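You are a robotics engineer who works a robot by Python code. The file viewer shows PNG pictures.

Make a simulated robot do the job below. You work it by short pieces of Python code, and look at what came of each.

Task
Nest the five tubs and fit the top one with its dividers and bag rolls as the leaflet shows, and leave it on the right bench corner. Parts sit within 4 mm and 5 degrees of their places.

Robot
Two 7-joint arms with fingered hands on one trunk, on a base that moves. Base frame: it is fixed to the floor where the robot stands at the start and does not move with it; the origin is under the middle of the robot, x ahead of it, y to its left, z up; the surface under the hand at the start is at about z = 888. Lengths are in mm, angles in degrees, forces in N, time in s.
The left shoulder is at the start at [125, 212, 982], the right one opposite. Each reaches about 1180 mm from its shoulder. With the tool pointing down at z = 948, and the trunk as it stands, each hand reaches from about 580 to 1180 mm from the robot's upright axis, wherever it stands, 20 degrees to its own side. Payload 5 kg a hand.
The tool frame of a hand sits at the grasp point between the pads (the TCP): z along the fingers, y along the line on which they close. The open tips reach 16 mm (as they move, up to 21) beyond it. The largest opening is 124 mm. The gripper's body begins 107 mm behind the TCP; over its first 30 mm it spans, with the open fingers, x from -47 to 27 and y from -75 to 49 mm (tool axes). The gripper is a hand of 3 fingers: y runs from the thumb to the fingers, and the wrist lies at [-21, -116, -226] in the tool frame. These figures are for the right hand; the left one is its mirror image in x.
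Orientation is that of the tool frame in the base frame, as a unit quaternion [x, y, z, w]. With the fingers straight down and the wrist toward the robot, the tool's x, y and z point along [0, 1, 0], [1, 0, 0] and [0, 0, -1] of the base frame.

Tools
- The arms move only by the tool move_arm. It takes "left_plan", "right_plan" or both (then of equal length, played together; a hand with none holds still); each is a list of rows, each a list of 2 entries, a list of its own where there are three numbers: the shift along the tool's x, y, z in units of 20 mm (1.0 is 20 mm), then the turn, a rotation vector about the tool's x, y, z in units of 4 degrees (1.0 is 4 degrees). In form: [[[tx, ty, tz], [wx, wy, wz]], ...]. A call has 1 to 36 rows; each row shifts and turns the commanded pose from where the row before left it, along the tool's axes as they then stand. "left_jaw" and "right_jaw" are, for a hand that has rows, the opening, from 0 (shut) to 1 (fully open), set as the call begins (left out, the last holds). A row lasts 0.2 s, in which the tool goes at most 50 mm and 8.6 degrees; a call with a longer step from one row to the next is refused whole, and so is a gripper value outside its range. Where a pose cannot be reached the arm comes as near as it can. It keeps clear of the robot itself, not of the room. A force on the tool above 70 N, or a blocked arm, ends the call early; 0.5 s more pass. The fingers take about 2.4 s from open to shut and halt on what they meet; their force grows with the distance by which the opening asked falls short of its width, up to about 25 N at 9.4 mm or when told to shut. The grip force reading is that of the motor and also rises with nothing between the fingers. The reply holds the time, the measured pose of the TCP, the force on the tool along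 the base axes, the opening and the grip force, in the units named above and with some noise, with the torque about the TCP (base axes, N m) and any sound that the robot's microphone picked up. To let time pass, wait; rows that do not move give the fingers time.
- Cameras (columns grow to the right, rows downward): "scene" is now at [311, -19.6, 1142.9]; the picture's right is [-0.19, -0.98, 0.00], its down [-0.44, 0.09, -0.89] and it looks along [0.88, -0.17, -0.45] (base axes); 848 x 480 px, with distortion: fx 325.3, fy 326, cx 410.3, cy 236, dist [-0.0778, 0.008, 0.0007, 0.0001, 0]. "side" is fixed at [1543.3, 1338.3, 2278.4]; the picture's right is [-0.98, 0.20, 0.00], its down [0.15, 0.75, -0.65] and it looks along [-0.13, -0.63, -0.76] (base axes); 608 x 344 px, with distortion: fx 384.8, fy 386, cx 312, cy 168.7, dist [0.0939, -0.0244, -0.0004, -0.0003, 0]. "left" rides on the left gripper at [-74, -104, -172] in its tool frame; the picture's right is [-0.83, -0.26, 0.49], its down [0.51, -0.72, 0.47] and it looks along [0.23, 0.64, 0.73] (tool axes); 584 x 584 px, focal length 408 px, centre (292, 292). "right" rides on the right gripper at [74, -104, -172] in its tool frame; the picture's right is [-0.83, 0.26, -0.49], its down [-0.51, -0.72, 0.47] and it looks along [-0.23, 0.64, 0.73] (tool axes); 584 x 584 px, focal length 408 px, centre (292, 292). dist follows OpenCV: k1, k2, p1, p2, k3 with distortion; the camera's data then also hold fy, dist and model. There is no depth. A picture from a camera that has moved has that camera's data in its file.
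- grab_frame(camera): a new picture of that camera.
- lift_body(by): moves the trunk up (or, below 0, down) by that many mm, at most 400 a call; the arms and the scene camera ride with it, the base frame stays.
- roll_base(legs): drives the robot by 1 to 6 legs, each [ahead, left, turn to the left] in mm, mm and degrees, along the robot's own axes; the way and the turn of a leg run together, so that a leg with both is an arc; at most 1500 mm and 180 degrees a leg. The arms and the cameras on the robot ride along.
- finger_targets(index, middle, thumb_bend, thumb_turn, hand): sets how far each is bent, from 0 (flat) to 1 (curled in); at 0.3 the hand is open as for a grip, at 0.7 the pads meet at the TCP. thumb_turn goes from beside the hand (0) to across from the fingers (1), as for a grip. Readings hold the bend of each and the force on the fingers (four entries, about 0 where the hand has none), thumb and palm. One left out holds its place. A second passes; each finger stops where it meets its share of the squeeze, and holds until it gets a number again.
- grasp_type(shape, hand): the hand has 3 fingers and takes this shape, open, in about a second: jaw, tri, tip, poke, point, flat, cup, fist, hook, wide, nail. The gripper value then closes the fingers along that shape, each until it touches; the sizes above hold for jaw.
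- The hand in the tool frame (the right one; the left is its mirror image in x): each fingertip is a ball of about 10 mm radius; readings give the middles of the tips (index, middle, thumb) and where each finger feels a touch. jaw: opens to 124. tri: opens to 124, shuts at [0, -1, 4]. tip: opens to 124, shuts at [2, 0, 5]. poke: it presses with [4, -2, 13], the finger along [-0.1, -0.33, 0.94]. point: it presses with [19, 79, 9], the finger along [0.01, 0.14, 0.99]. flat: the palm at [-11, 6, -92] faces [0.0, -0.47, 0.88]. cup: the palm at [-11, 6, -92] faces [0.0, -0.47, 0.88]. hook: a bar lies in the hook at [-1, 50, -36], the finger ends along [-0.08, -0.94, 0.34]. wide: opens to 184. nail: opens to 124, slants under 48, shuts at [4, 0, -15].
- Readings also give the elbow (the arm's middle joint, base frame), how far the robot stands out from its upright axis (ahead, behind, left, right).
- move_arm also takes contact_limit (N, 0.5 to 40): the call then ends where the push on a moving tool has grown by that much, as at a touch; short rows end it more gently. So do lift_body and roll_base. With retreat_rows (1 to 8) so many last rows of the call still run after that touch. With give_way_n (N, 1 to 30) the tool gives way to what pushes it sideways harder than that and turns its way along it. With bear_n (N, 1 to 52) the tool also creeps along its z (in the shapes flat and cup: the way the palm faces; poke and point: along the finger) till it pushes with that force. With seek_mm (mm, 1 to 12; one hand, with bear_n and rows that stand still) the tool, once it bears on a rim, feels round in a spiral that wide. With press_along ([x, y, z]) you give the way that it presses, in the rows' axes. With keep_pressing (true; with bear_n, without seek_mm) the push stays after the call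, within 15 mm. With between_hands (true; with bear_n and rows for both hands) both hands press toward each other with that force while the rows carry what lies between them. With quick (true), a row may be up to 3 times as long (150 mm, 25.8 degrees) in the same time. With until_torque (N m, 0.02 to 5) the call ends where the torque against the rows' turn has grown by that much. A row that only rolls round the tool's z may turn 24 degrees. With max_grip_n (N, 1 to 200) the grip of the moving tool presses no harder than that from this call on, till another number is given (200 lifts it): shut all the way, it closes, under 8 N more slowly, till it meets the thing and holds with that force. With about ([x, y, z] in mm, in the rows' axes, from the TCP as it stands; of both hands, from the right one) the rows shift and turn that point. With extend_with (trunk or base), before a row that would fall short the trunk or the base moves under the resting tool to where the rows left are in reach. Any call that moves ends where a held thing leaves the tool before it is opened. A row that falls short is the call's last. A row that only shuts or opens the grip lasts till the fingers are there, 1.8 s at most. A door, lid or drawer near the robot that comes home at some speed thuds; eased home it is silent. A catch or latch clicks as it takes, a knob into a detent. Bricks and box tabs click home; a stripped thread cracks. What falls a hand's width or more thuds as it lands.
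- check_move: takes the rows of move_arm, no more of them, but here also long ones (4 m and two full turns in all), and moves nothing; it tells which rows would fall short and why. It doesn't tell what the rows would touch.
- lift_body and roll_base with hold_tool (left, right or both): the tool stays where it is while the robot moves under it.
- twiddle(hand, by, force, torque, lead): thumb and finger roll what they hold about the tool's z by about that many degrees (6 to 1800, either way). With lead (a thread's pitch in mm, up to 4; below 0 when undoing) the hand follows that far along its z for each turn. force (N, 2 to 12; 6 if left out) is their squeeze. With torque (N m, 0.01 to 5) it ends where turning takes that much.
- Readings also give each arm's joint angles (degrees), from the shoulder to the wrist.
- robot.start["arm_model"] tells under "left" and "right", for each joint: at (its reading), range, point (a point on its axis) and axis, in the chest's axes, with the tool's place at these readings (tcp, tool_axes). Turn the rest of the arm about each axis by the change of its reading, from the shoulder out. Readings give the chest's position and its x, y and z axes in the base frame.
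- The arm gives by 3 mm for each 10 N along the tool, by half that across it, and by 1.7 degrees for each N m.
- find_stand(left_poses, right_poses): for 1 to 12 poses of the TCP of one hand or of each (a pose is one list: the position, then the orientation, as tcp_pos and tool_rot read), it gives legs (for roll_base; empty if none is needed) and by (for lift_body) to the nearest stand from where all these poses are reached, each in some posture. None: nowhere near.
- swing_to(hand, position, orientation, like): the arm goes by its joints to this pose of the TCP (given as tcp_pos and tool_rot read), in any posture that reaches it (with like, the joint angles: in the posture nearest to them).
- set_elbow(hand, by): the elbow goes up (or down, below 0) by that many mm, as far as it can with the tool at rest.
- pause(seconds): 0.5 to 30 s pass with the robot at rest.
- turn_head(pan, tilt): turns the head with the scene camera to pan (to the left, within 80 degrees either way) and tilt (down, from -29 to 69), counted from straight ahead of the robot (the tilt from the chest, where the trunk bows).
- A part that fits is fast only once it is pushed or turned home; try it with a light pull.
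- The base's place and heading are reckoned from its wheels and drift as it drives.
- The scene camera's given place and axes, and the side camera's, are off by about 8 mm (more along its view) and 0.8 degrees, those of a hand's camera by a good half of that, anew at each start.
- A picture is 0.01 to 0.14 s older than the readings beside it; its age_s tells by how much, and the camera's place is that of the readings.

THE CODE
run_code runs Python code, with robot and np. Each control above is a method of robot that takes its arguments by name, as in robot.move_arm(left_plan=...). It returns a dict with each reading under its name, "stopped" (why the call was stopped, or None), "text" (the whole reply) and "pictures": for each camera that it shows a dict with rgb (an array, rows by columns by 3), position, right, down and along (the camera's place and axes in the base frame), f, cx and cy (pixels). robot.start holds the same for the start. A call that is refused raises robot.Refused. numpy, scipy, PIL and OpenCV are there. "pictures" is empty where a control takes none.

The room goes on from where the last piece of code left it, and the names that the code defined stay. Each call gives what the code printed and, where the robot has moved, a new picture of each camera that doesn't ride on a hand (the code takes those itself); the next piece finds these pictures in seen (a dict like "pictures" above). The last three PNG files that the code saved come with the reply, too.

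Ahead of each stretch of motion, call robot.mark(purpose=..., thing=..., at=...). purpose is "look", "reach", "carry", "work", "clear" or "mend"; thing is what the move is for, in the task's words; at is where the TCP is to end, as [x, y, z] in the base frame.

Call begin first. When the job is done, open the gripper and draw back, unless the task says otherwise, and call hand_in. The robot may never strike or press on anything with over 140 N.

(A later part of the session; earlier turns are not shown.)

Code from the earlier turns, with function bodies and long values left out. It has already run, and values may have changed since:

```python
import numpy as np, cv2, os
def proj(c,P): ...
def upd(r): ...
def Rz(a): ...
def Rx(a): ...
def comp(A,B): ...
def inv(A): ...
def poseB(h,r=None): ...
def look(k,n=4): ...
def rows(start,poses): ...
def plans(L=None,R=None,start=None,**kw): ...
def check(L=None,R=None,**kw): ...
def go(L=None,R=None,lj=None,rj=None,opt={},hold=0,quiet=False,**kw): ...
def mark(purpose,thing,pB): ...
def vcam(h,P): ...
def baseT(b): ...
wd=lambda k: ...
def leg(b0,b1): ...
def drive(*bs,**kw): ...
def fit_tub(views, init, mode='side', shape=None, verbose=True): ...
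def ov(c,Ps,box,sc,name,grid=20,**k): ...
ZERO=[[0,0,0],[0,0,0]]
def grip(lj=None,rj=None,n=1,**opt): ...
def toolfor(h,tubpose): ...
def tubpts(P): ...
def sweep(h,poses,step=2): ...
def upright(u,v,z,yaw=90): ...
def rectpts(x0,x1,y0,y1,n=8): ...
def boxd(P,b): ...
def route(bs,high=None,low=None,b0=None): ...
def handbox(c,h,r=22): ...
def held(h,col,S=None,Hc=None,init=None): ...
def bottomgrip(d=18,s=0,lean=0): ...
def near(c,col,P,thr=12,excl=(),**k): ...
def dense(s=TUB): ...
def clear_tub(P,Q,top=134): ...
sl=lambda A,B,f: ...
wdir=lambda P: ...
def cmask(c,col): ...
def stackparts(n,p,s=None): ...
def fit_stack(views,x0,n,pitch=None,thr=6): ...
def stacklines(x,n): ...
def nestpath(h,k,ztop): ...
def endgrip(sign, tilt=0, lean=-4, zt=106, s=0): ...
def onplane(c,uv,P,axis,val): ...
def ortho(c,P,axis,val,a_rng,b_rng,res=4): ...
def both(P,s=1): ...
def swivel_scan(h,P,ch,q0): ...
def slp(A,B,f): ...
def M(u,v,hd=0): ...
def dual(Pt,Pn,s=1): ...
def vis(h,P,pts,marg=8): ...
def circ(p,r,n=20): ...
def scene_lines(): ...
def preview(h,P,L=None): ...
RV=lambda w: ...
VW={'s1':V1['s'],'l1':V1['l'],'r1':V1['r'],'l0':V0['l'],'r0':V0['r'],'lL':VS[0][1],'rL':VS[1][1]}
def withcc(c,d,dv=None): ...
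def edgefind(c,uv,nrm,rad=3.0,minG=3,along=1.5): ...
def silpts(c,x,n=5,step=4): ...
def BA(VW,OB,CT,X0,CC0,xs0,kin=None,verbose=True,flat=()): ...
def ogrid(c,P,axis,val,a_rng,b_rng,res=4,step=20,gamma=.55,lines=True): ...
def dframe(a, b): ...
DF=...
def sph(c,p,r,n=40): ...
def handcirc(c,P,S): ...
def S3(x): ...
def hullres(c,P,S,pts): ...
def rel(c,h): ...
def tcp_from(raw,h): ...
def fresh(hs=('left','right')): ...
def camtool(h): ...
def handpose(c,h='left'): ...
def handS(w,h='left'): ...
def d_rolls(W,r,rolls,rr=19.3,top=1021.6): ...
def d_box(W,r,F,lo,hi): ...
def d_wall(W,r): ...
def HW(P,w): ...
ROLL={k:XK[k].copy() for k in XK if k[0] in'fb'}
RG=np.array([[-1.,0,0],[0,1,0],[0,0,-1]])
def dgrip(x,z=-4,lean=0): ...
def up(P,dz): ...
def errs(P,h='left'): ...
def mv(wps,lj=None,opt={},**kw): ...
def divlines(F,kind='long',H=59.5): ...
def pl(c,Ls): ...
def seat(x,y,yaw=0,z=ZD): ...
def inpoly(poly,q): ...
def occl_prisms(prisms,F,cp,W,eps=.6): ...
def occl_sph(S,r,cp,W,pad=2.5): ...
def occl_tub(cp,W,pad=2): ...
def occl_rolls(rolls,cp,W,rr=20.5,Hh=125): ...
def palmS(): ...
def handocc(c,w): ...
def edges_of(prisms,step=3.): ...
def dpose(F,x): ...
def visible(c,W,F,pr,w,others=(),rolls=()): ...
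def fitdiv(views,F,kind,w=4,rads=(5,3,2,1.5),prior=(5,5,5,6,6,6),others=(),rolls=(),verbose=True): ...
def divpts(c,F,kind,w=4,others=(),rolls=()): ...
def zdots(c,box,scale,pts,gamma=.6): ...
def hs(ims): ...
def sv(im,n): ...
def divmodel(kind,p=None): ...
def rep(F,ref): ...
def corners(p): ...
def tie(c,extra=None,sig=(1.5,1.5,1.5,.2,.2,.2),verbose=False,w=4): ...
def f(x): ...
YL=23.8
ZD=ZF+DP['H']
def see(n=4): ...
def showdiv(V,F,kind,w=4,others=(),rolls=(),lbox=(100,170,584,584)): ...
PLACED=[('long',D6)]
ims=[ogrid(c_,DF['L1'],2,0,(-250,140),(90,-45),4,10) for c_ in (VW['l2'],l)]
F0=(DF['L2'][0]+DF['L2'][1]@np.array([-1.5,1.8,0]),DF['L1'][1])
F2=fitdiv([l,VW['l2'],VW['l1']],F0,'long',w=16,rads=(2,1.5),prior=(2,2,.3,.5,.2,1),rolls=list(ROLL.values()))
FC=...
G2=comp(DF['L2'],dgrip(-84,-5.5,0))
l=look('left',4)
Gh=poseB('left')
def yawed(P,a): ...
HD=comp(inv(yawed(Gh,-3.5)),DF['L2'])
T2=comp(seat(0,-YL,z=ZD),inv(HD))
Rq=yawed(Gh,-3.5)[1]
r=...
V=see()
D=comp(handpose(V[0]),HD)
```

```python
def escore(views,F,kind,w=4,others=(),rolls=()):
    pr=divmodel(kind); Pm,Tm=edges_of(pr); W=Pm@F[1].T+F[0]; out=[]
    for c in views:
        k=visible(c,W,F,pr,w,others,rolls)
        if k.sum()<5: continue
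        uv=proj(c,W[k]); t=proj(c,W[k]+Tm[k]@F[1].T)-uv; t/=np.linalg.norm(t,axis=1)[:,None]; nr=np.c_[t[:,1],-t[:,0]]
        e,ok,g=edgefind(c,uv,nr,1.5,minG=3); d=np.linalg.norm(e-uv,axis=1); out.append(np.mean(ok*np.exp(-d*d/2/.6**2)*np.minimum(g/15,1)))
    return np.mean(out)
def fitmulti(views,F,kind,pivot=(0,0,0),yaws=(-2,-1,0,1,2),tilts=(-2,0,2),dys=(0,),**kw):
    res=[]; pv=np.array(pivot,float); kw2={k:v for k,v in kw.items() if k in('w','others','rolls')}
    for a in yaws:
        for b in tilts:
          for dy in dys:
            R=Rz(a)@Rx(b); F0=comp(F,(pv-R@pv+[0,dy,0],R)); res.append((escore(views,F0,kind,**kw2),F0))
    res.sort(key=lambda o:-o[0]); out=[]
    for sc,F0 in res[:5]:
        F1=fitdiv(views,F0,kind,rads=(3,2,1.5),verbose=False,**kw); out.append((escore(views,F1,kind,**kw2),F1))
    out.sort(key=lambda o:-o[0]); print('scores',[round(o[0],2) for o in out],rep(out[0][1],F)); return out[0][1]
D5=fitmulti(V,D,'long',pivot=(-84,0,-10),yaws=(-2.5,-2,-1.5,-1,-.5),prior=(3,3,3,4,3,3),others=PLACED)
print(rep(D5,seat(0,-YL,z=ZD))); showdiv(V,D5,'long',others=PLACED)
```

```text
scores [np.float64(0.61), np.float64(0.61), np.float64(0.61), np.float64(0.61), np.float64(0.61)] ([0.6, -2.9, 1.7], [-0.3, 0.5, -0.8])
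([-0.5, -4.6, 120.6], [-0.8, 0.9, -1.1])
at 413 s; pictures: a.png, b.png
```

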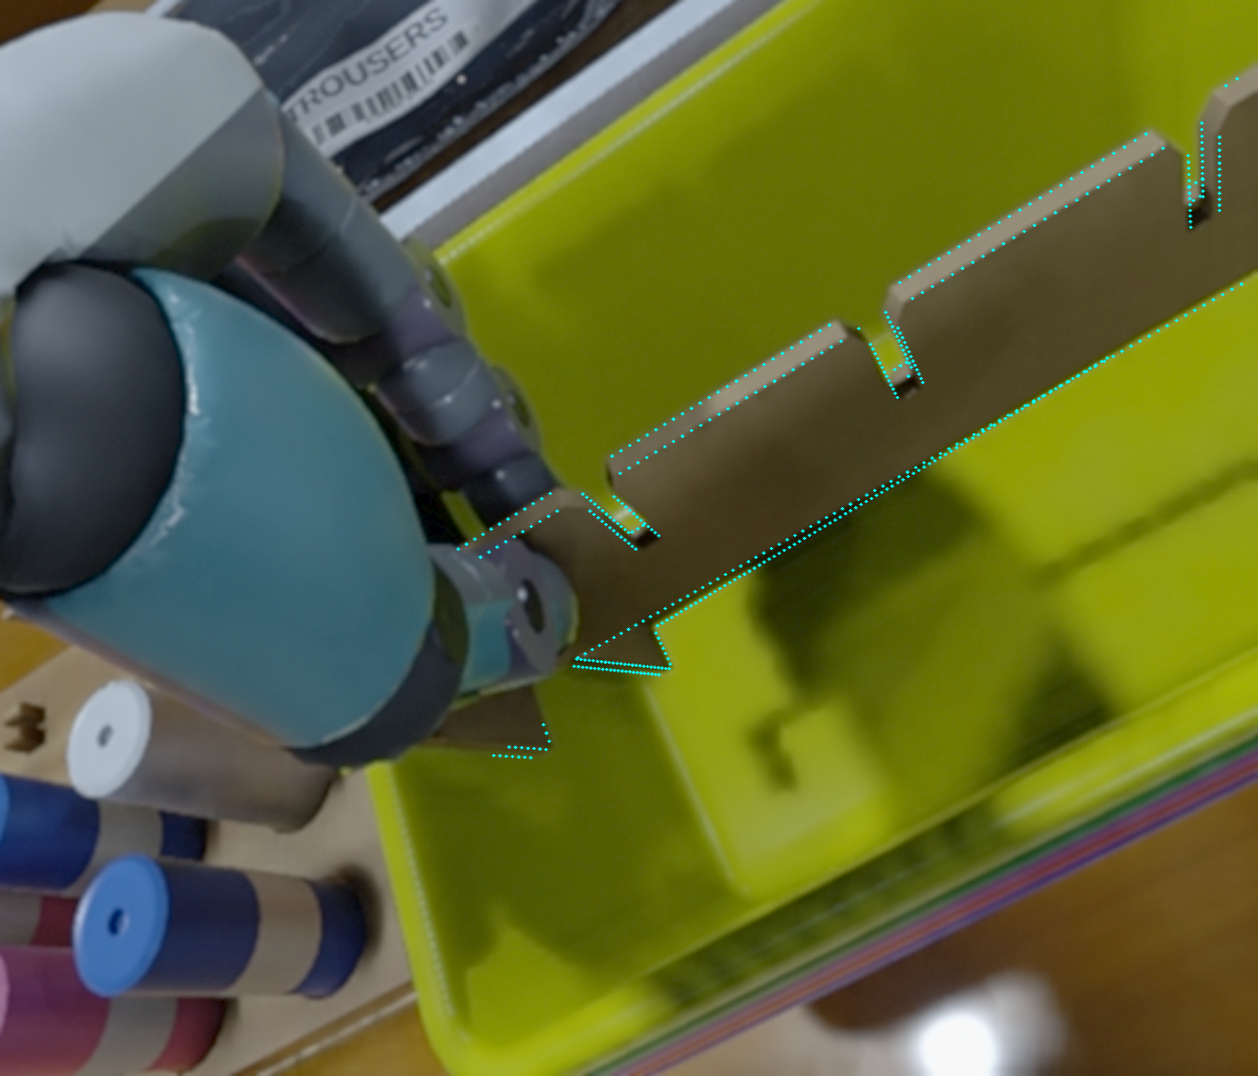

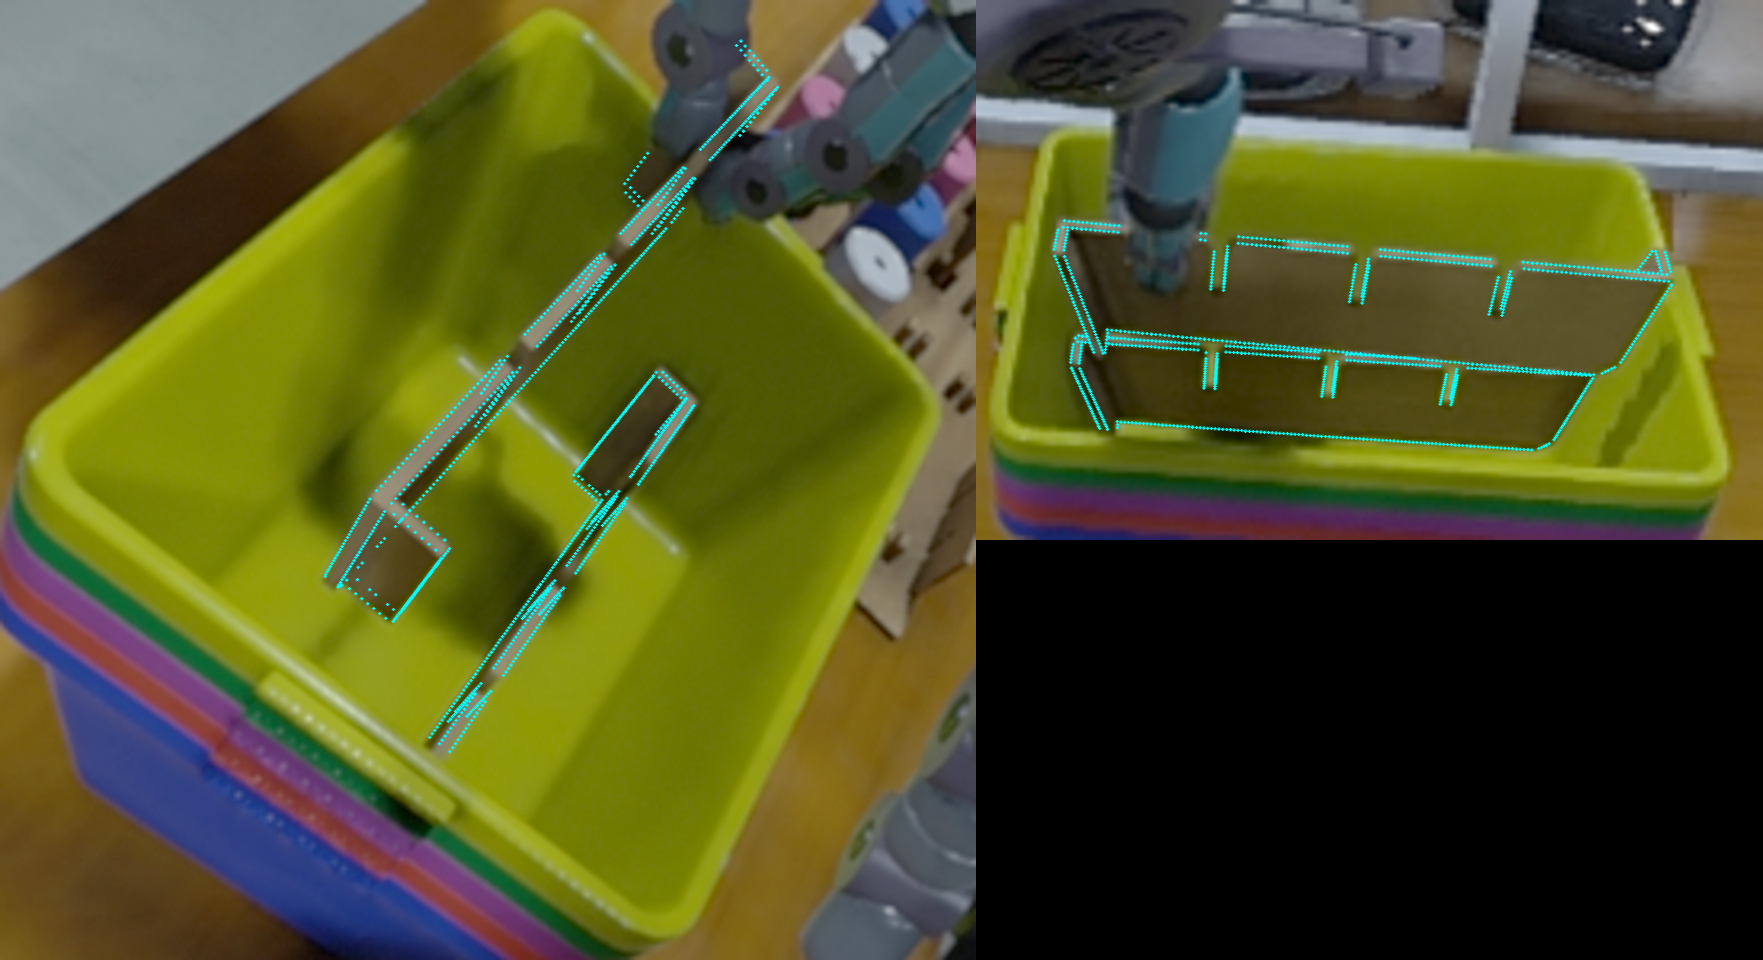

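```python
HD=comp(inv(handpose(V[0])),D5); S2=seat(0,-24.5,z=ZD)
T2=comp(S2,inv(HD)); print(T2[0],d_wall(*HW(T2,16)))
mark('carry','long divider',T2[0])
r=mv([up(T2,75),(*up(T2,9),.6)])
V=see(); D=comp(handpose(V[0]),HD); D5=fitmulti(V,D,'long',pivot=(-84,0,-10),yaws=(-.6,0,.6),tilts=(0,),prior=(2,2,2,2,2,2),others=PLACED); print(rep(D5,S2))
showdiv(V,D5,'long',others=PLACED,lbox=(100,100,584,584))
```

```text
[723.6 884.3 997.3] 9.10388889632943
stop: None | t 414.4 | err [0.1, -1.0, 0.9] [0.02, -0.12, -0.01] | F [0.3, 0.6, 0.3] w 2.5 ff [5.8, 3.4, 0.1, 0.0, 9.2, 0.1] {}
scores [np.float64(0.54), np.float64(0.54), np.float64(0.54)] ([-0.1, -0.2, 0.5], [0.0, 0.1, 0.0])
([1.0, -0.2, 10.3], [0.1, 0.1, 0.0])
at 414 s; pictures: scene, side, a.png, b.png
```

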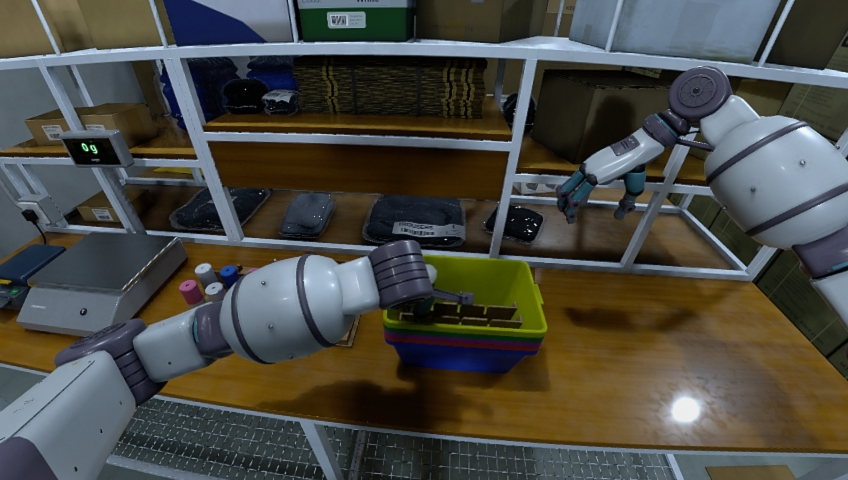

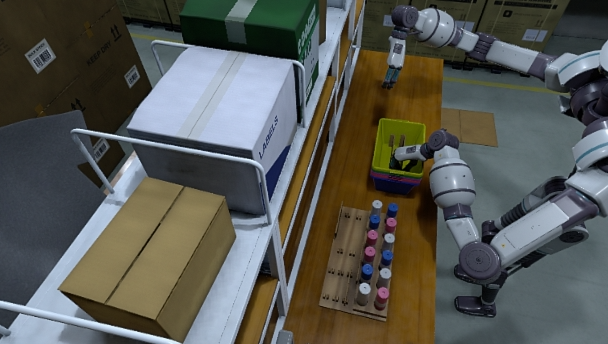

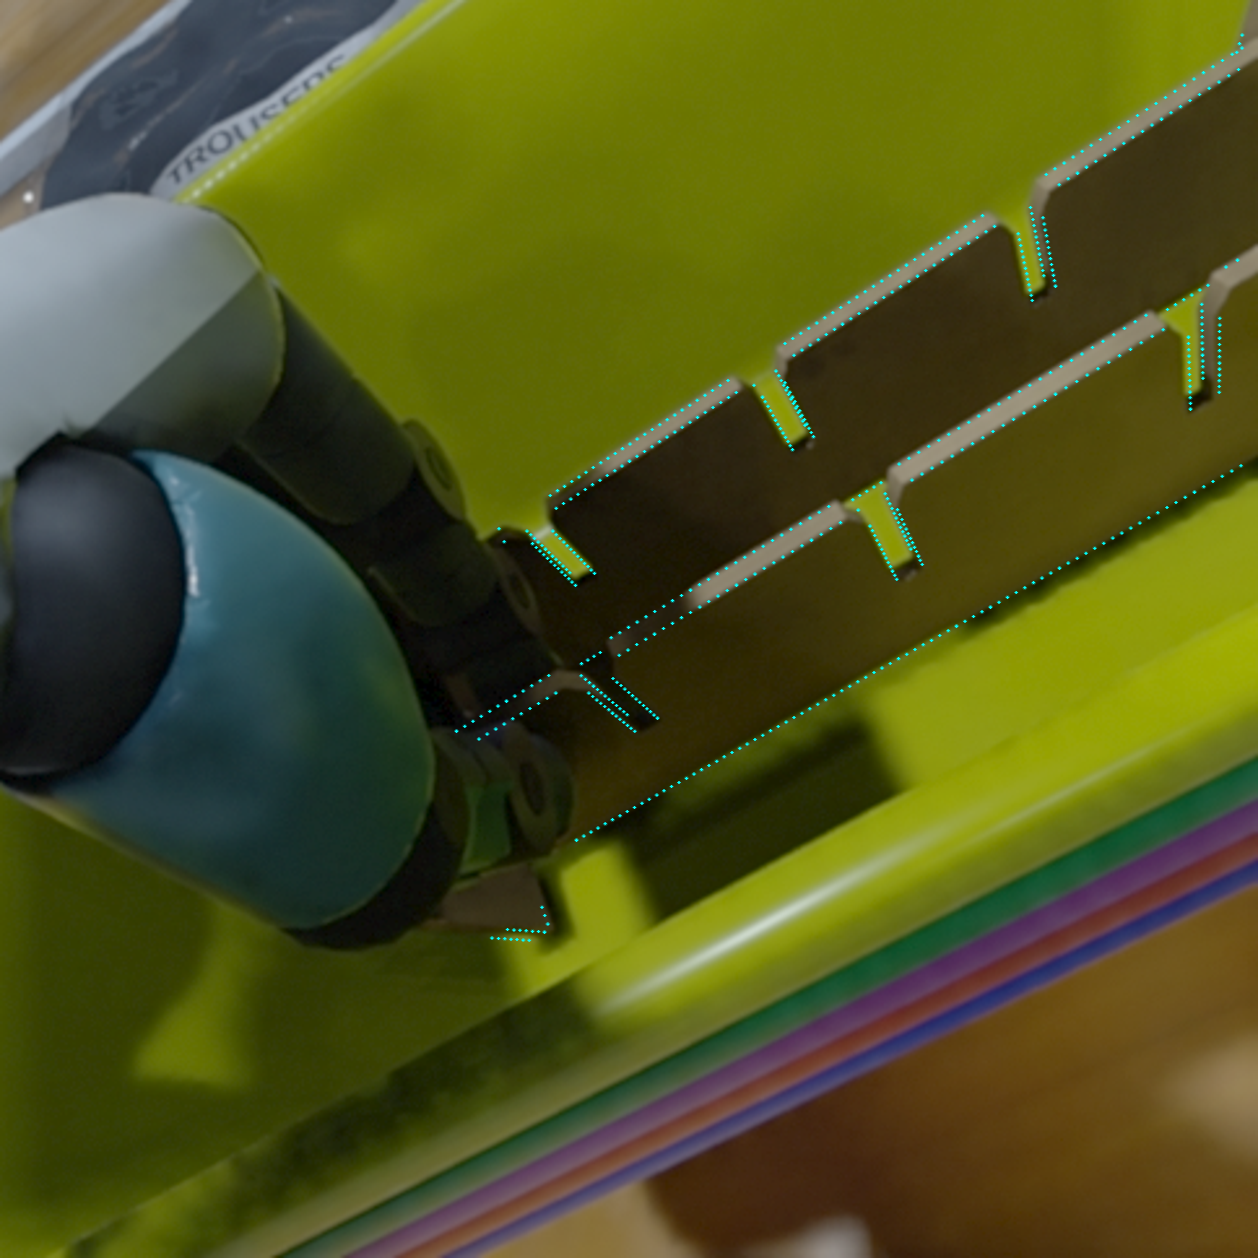

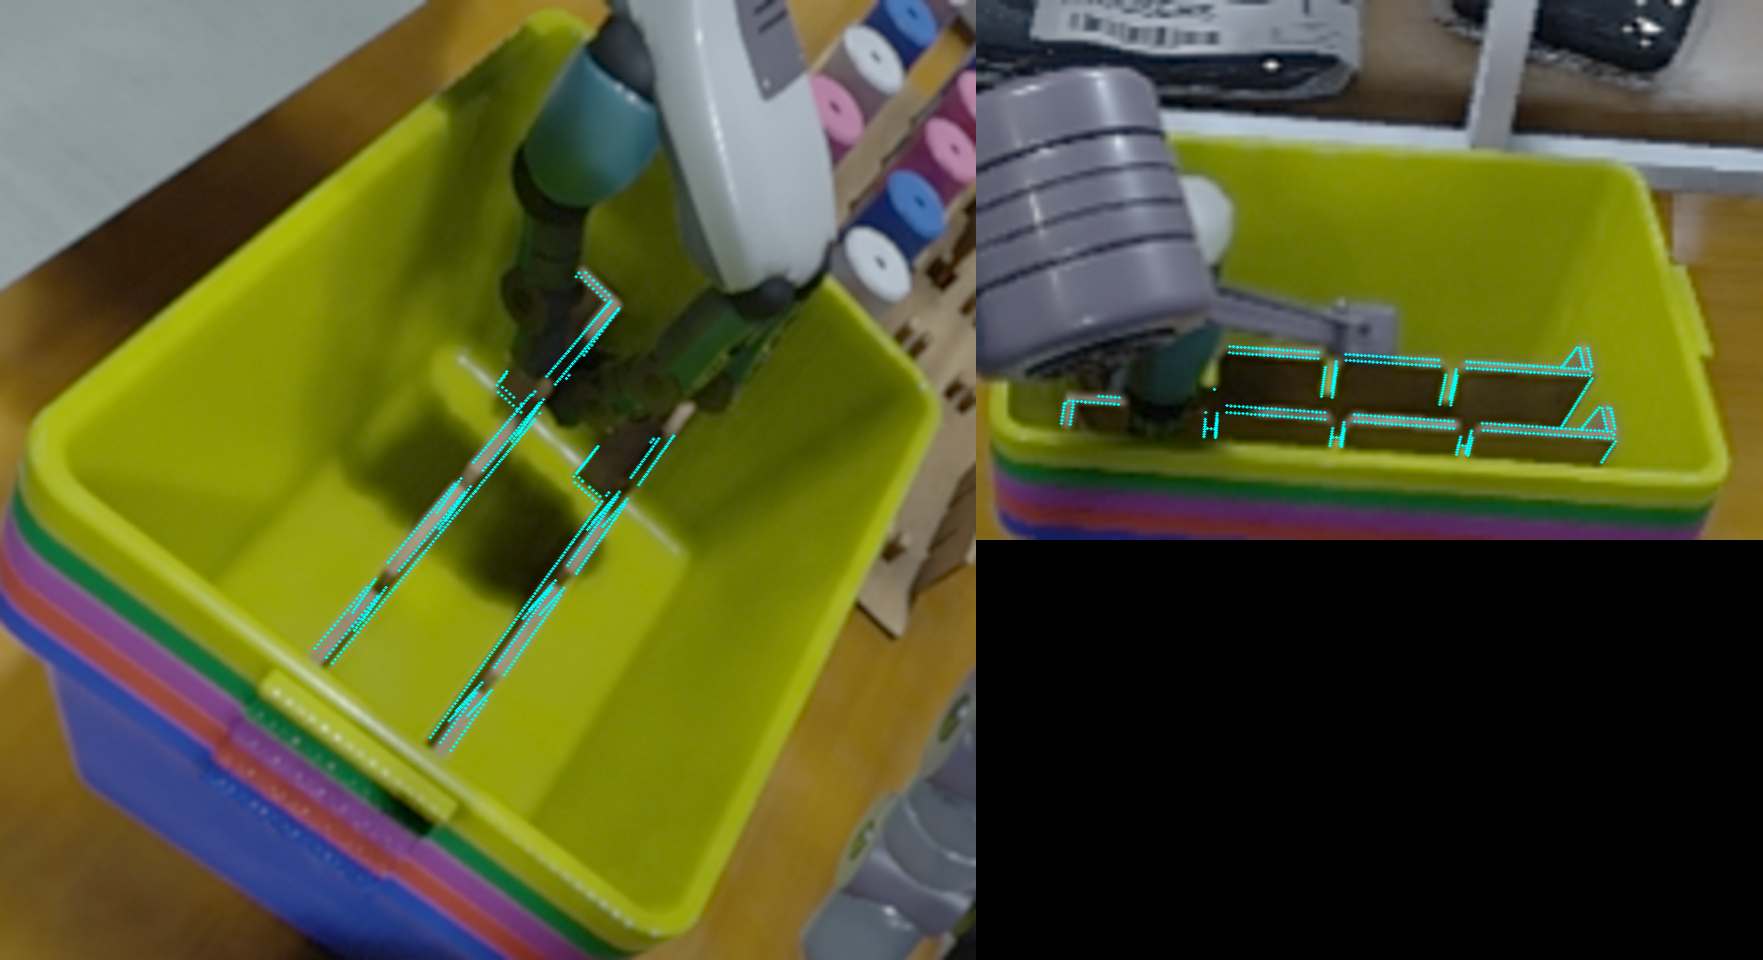

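```python
HD=comp(inv(handpose(V[0])),D5); T2=comp(S2,inv(HD))
r=mv([up(T2,4),up(T2,-4)],v=3,blend=0,opt=dict(contact_limit=2))
V=see(); D=comp(handpose(V[0]),HD); D5=fitmulti(V,D,'long',pivot=(-84,0,-10),yaws=(-.6,0,.6),tilts=(0,),prior=(2,2,2,2,2,2),others=PLACED); print(rep(D5,S2))
showdiv(V,D5,'long',others=PLACED,lbox=(100,100,584,584))
```

```text
stop: stopped in row 5 (left hand): the force on the tool changed by as much as was asked; the commanded pose now lies on the row's line, as far along as the tool got | t 416.0 | err [1.0, -0.7, 5.2] [0.07, -0.26, 0.02] | F [0.4, 0.5, 0.7] w 3.3 ff [6.4, 3.7, 0.0, 0.1, 10.1, 0.1] {}
scores [np.float64(0.55), np.float64(0.55), np.float64(0.55)] ([-0.4, 0.7, -0.0], [-1.3, -0.4, -0.0])
([0.4, 1.6, 1.0], [-1.1, -0.3, 0.0])
at 416 s; pictures: scene, side, a.png, b.png
```

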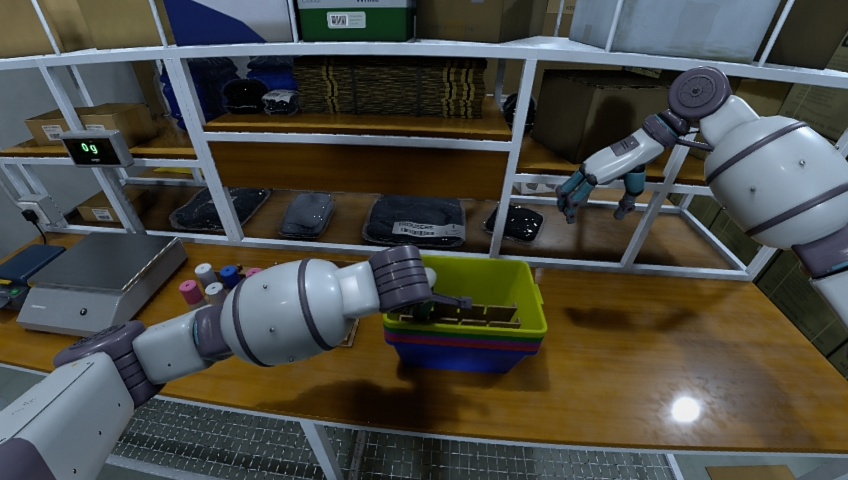

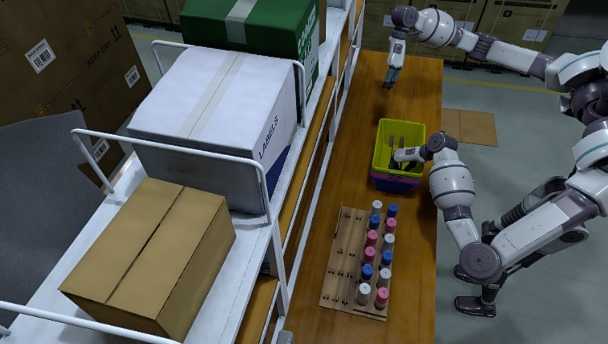

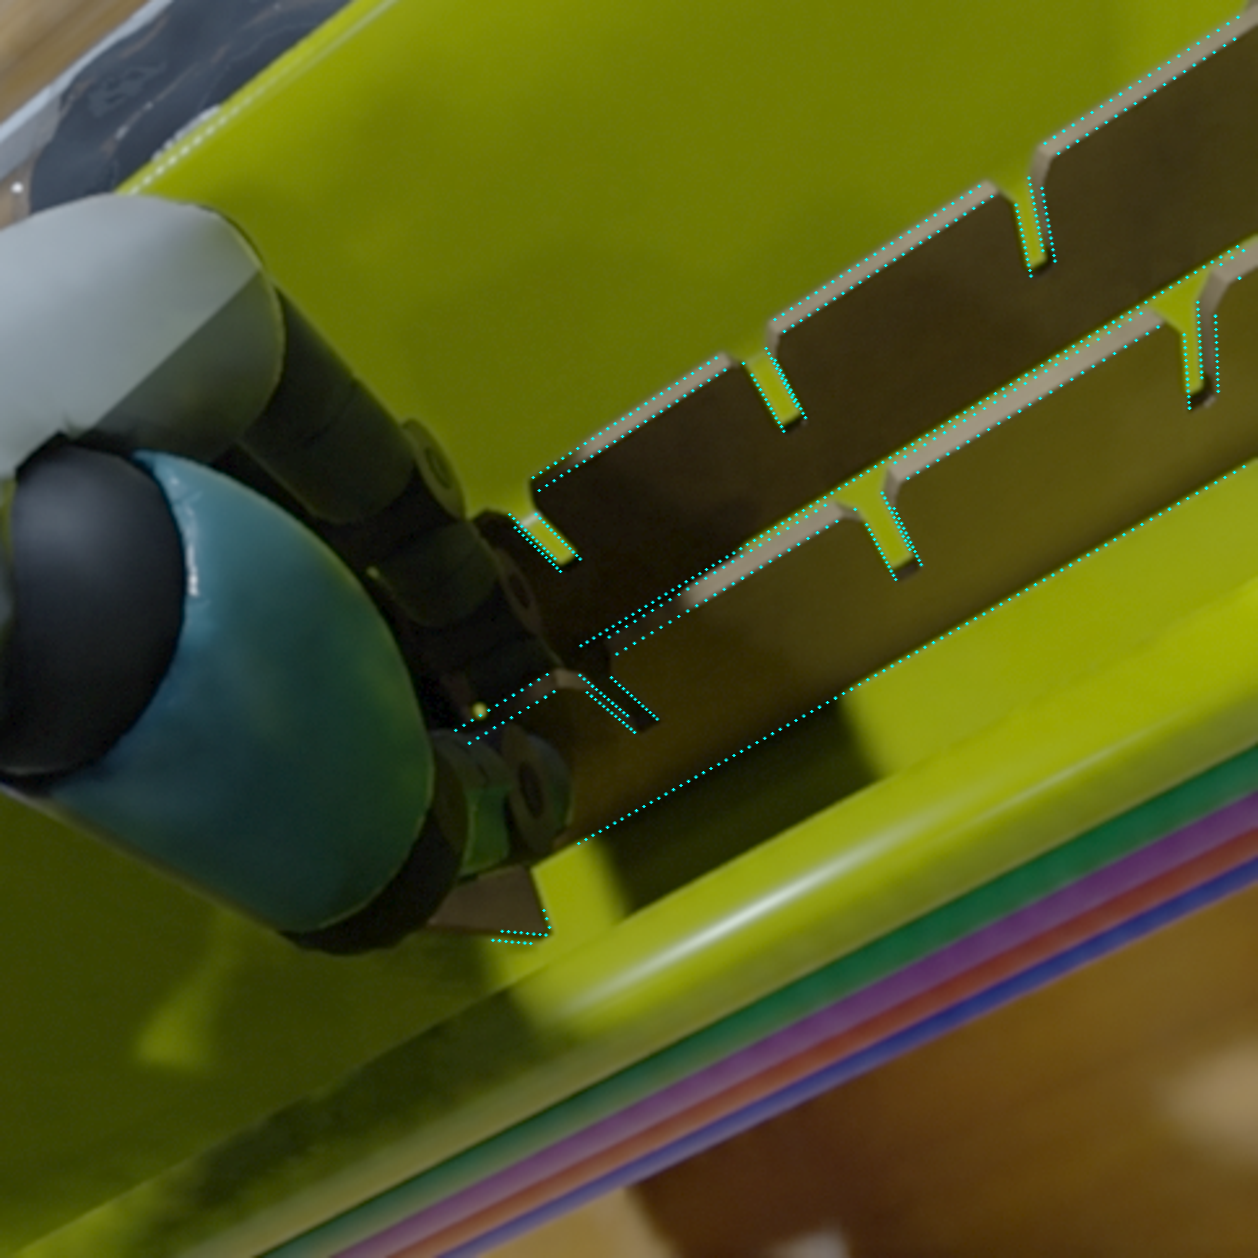

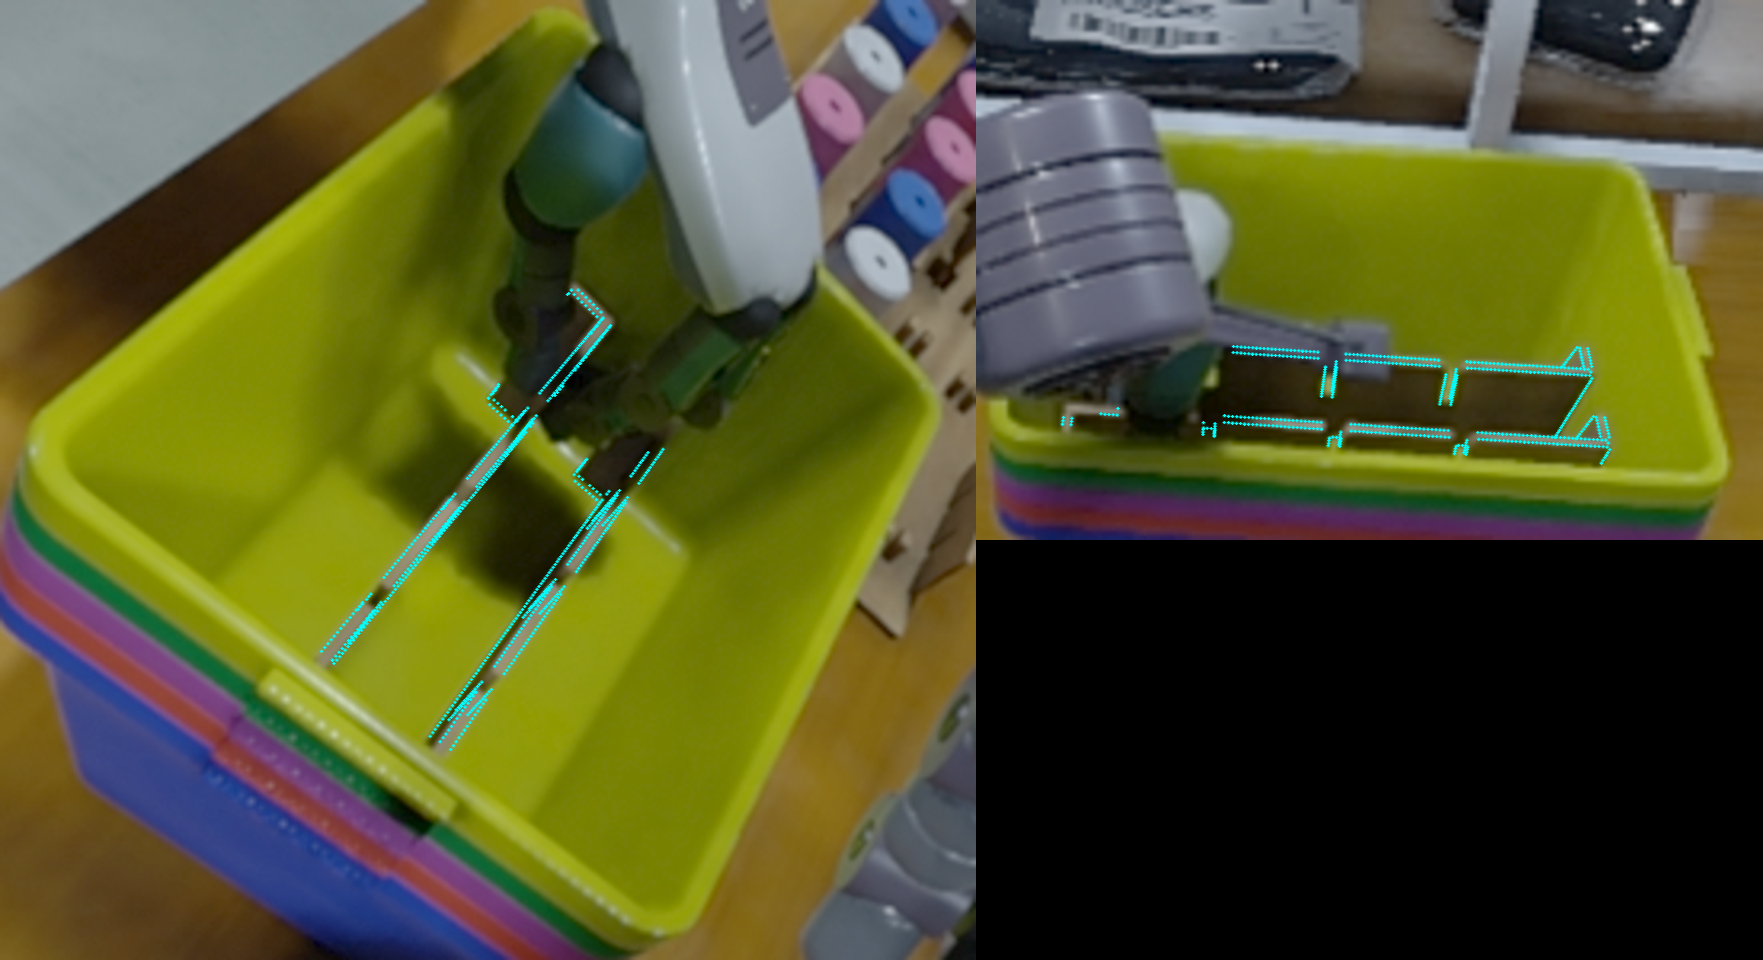

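```python
GC=comp(DF['C'],dgrip(-49.5,-4.5,0))
fresh(); Gh=poseB('left')
mark('clear','long divider',Gh[0]+[0,0,110])
r=upd(robot.move_arm(left_plan=[ZERO],left_jaw=.13)); print(r['left_grip_width'],r['left_finger forces'])
V=see(); D6=fitdiv(V,D5,'long',w=16,rads=(3,2,1.5),prior=(2,2,2,2,2,2),others=PLACED); print(rep(D6,S2))
mark('reach','cross divider',GC[0])
r=mv([(*up(Gh,25),.5),(Gh[0]+[6,0,120],Gh[1]),(np.array([830,1050,1125.]),GC[1]),up(GC,110),up(GC,65),(*up(GC,28),.6)])
V=see(); l=V[0]
D6=fitdiv(V[1:],D6,'long',w=16,rads=(2,1.5),prior=(2,2,.5,.5,.3,2),others=PLACED); print(rep(D6,seat(0,0,z=ZD)))
D7=fitdiv(V[1:],PLACED[0][1],'long',w=16,rads=(2,1.5),prior=(2,2,.5,.5,.3,2),others=[('long',D6)]); print(rep(D7,seat(0,0,z=ZD)))
PLACED=[('long',D7),('long',D6)]
FC=fitdiv([l],DF['C'],'cross',w=16,rads=(3,2,1.5),prior=(2,2,.3,.5,.2,1)); print(rep(FC,DF['C']))
sv(zdots(l,(200,170,584,504),3.2,divpts(l,FC,'cross',16)),'a.png')
pts=lambda c:np.r_[divpts(c,D7,'long',16,[('long',D6)]),divpts(c,D6,'long',16,[('long',D7)])]
sv(hs([zdots(V[1],(40,0,345,300),3.2,pts(V[1])),zdots(V[2],(380,225,555,345),4.5,pts(V[2]))]),'b.png')
```

```text
15.5 [0.1, 0.1, 0.0, 0.1, 0.0, 0.0]
fit [-0.05, -0.96, -0.04, 1.21, 0.04, -0.24] [('left', 163, 0.21), ('right', 223, 0.25), ('scene', 140, 0.2)]
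([0.3, 0.6, 1.0], [0.1, -0.3, -0.2])
stop: None | t 421.3 | err [-1.6, 0.8, -3.7] [-0.4, 0.29, -0.13] | F [-0.1, -0.9, -0.5] w 16.1 ff [0.0, 0.1, 0.0, 0.1, 0.1, 0.1] {}
fit [0.66, -0.17, -0.32, 0.07, 0.02, -0.1] [('right', 281, 0.23), ('scene', 185, 0.22)]
([1.0, -24.0, 0.7], [0.2, -0.3, -0.3])
fit [0.67, 0.04, -0.5, 0.47, 0.04, -0.11] [('right', 261, 0.27), ('scene', 216, 0.13)]
([0.4, 22.5, -0.4], [0.6, -0.2, -0.2])
fit [0.85, -1.93, -0.0, 0.02, -0.01, 0.52] [('left', 134, 0.1)]
([0.9, -1.9, -0.0], [0.0, -0.0, 0.5])
at 421 s; pictures: scene, side, a.png, b.png
```

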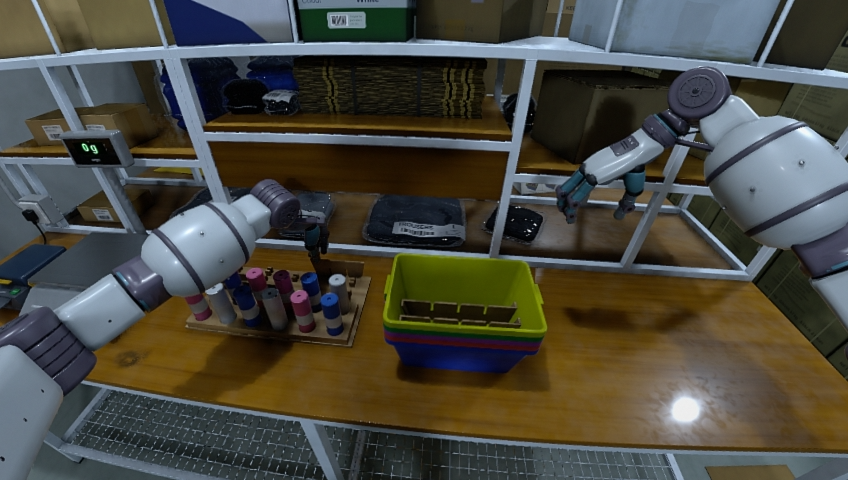

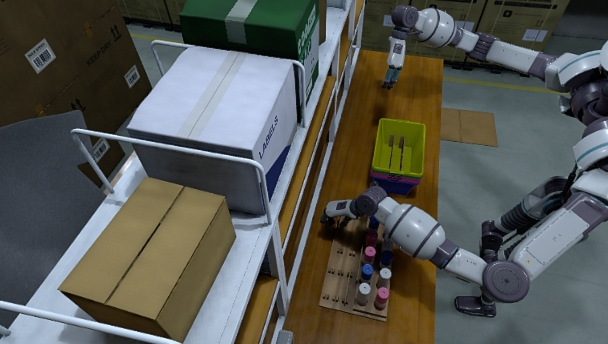

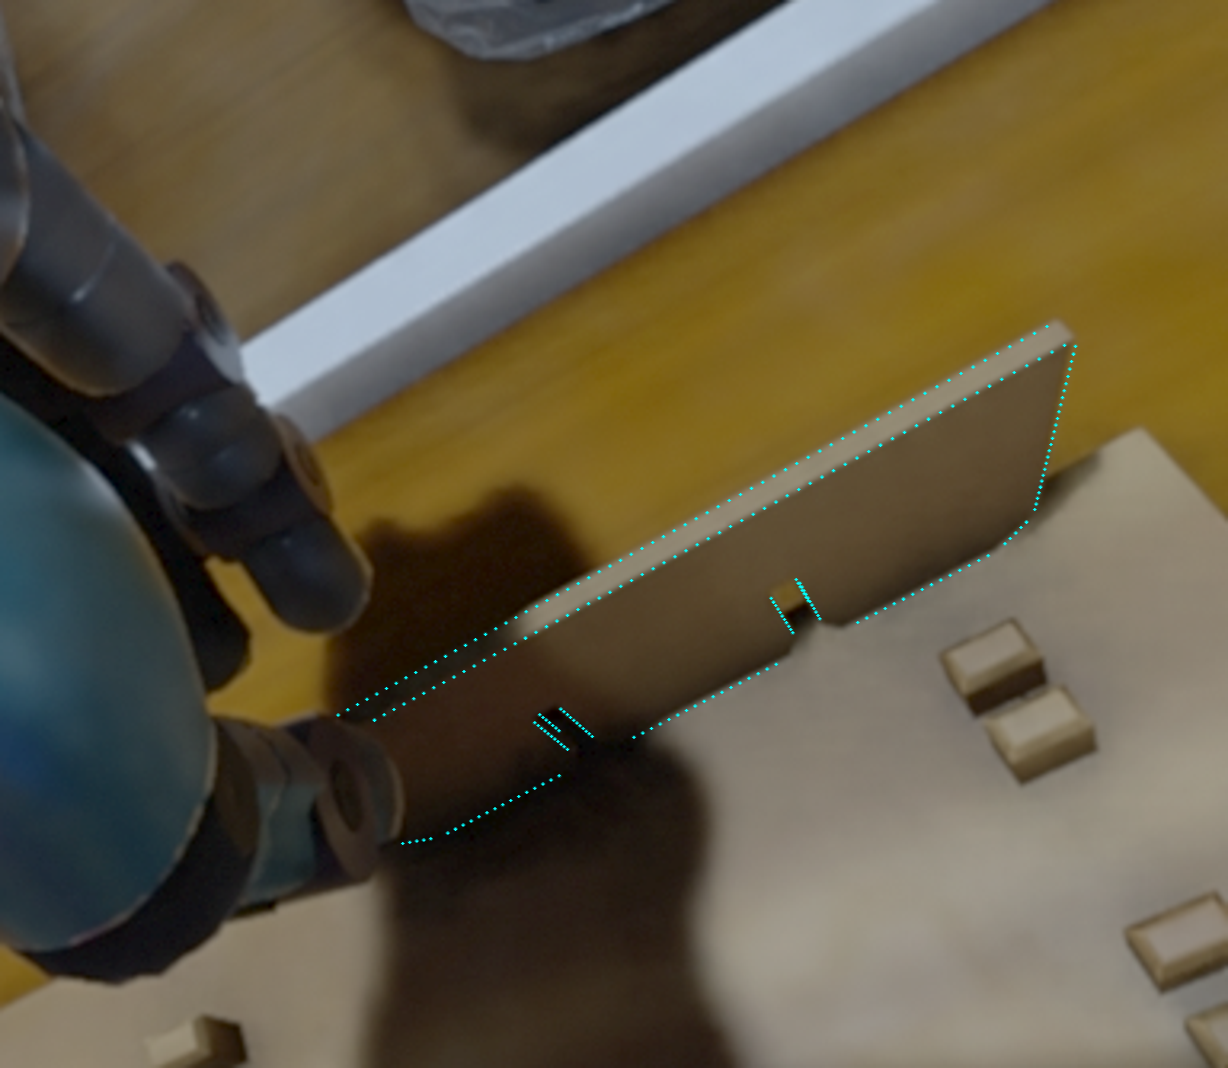

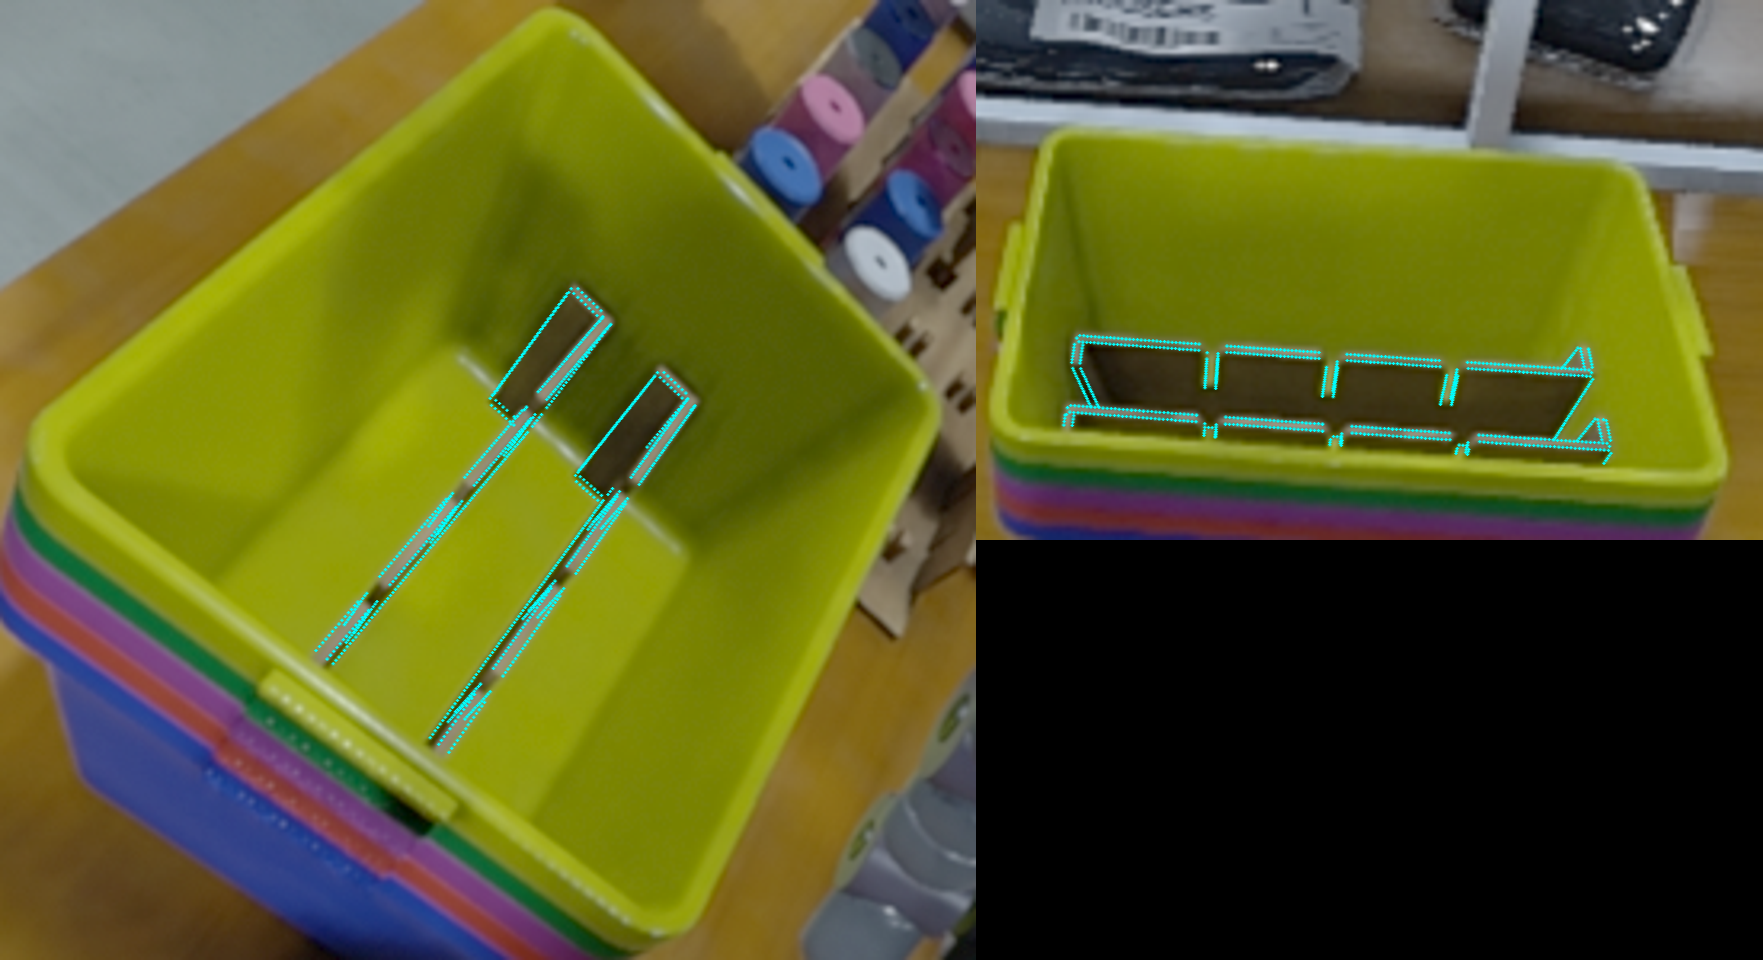

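```python
def dgrip(x,z=-4,lean=0,y=1.2): return (np.array([x,y,z],float),RG@Rx(lean))
GC=comp(FC,dgrip(-49.5,-4.5,0))
r=mv([GC],v=9,blend=0,opt=dict(contact_limit=3))
if not r['stopped']:
    r=grip(lj=0,n=1,max_grip_n=12); print(errs(GC))
l=look('left',4); FC2=fitmulti([l],FC,'cross',pivot=(-50,0,-10),yaws=(0,1.5,3,4.5),tilts=(-3,0,3),prior=(1,3,.5,4,.5,4))
sv(zdots(l,(200,170,584,504),3.2,divpts(l,FC2,'cross',4)),'a.png')
```

```text
stop: None | t 422.8 | err [2.9, 0.9, 1.1] [0.22, -0.02, 0.41] | F [0.2, -1.5, 0.3] w 16.1 ff [0.0, 0.1, 0.1, 0.0, 0.1, 0.1] {}
stopped: None | clock 423.9 | base [470.2, 695.5, -23.8] | out [876.0, 260.0, 635.0, 650.0] | trunk [-555.0, 8.0]
left tcpB [ 937.9 1189.   954.2] F [0.5, 0.0, 0.9] M [-0.02, 0.0, -0.02] w 1.2 gf 11.8 ff [4.9, 1.8, 0.0, 0.1, 6.6, 0.0] q [60.6, 46.9, -54.6, 85.0, 44.2, -61.2, 34.8]
left_mean force: [-0.06, -0.08, 0.22]
left_touch: [[-8.3, -1.6, 4.8], [16.4, 0.8, 4.4], [-1.4, -4.0, 3.9]]
right_mean force: [0.03, 0.09, 0.01]
left joints allow a turn about the tool's z of: [120.0, -150.0]
left tips [[-8.6, 6.8, 4.9], [15.4, 9.1, 4.5], [-0.6, -12.7, 2.6]] bend [0.7, 0.7, 0.69, 1.0]
([2.5, 1.3, 1.3], [0.26, -0.05, 0.39])
scores [np.float64(0.14), np.float64(0.1), np.float64(0.08), np.float64(0.06), np.float64(0.03)] ([-1.7, 0.7, -0.0], [-3.1, -0.0, -1.0])
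at 424 s; pictures: scene, side, a.png
```

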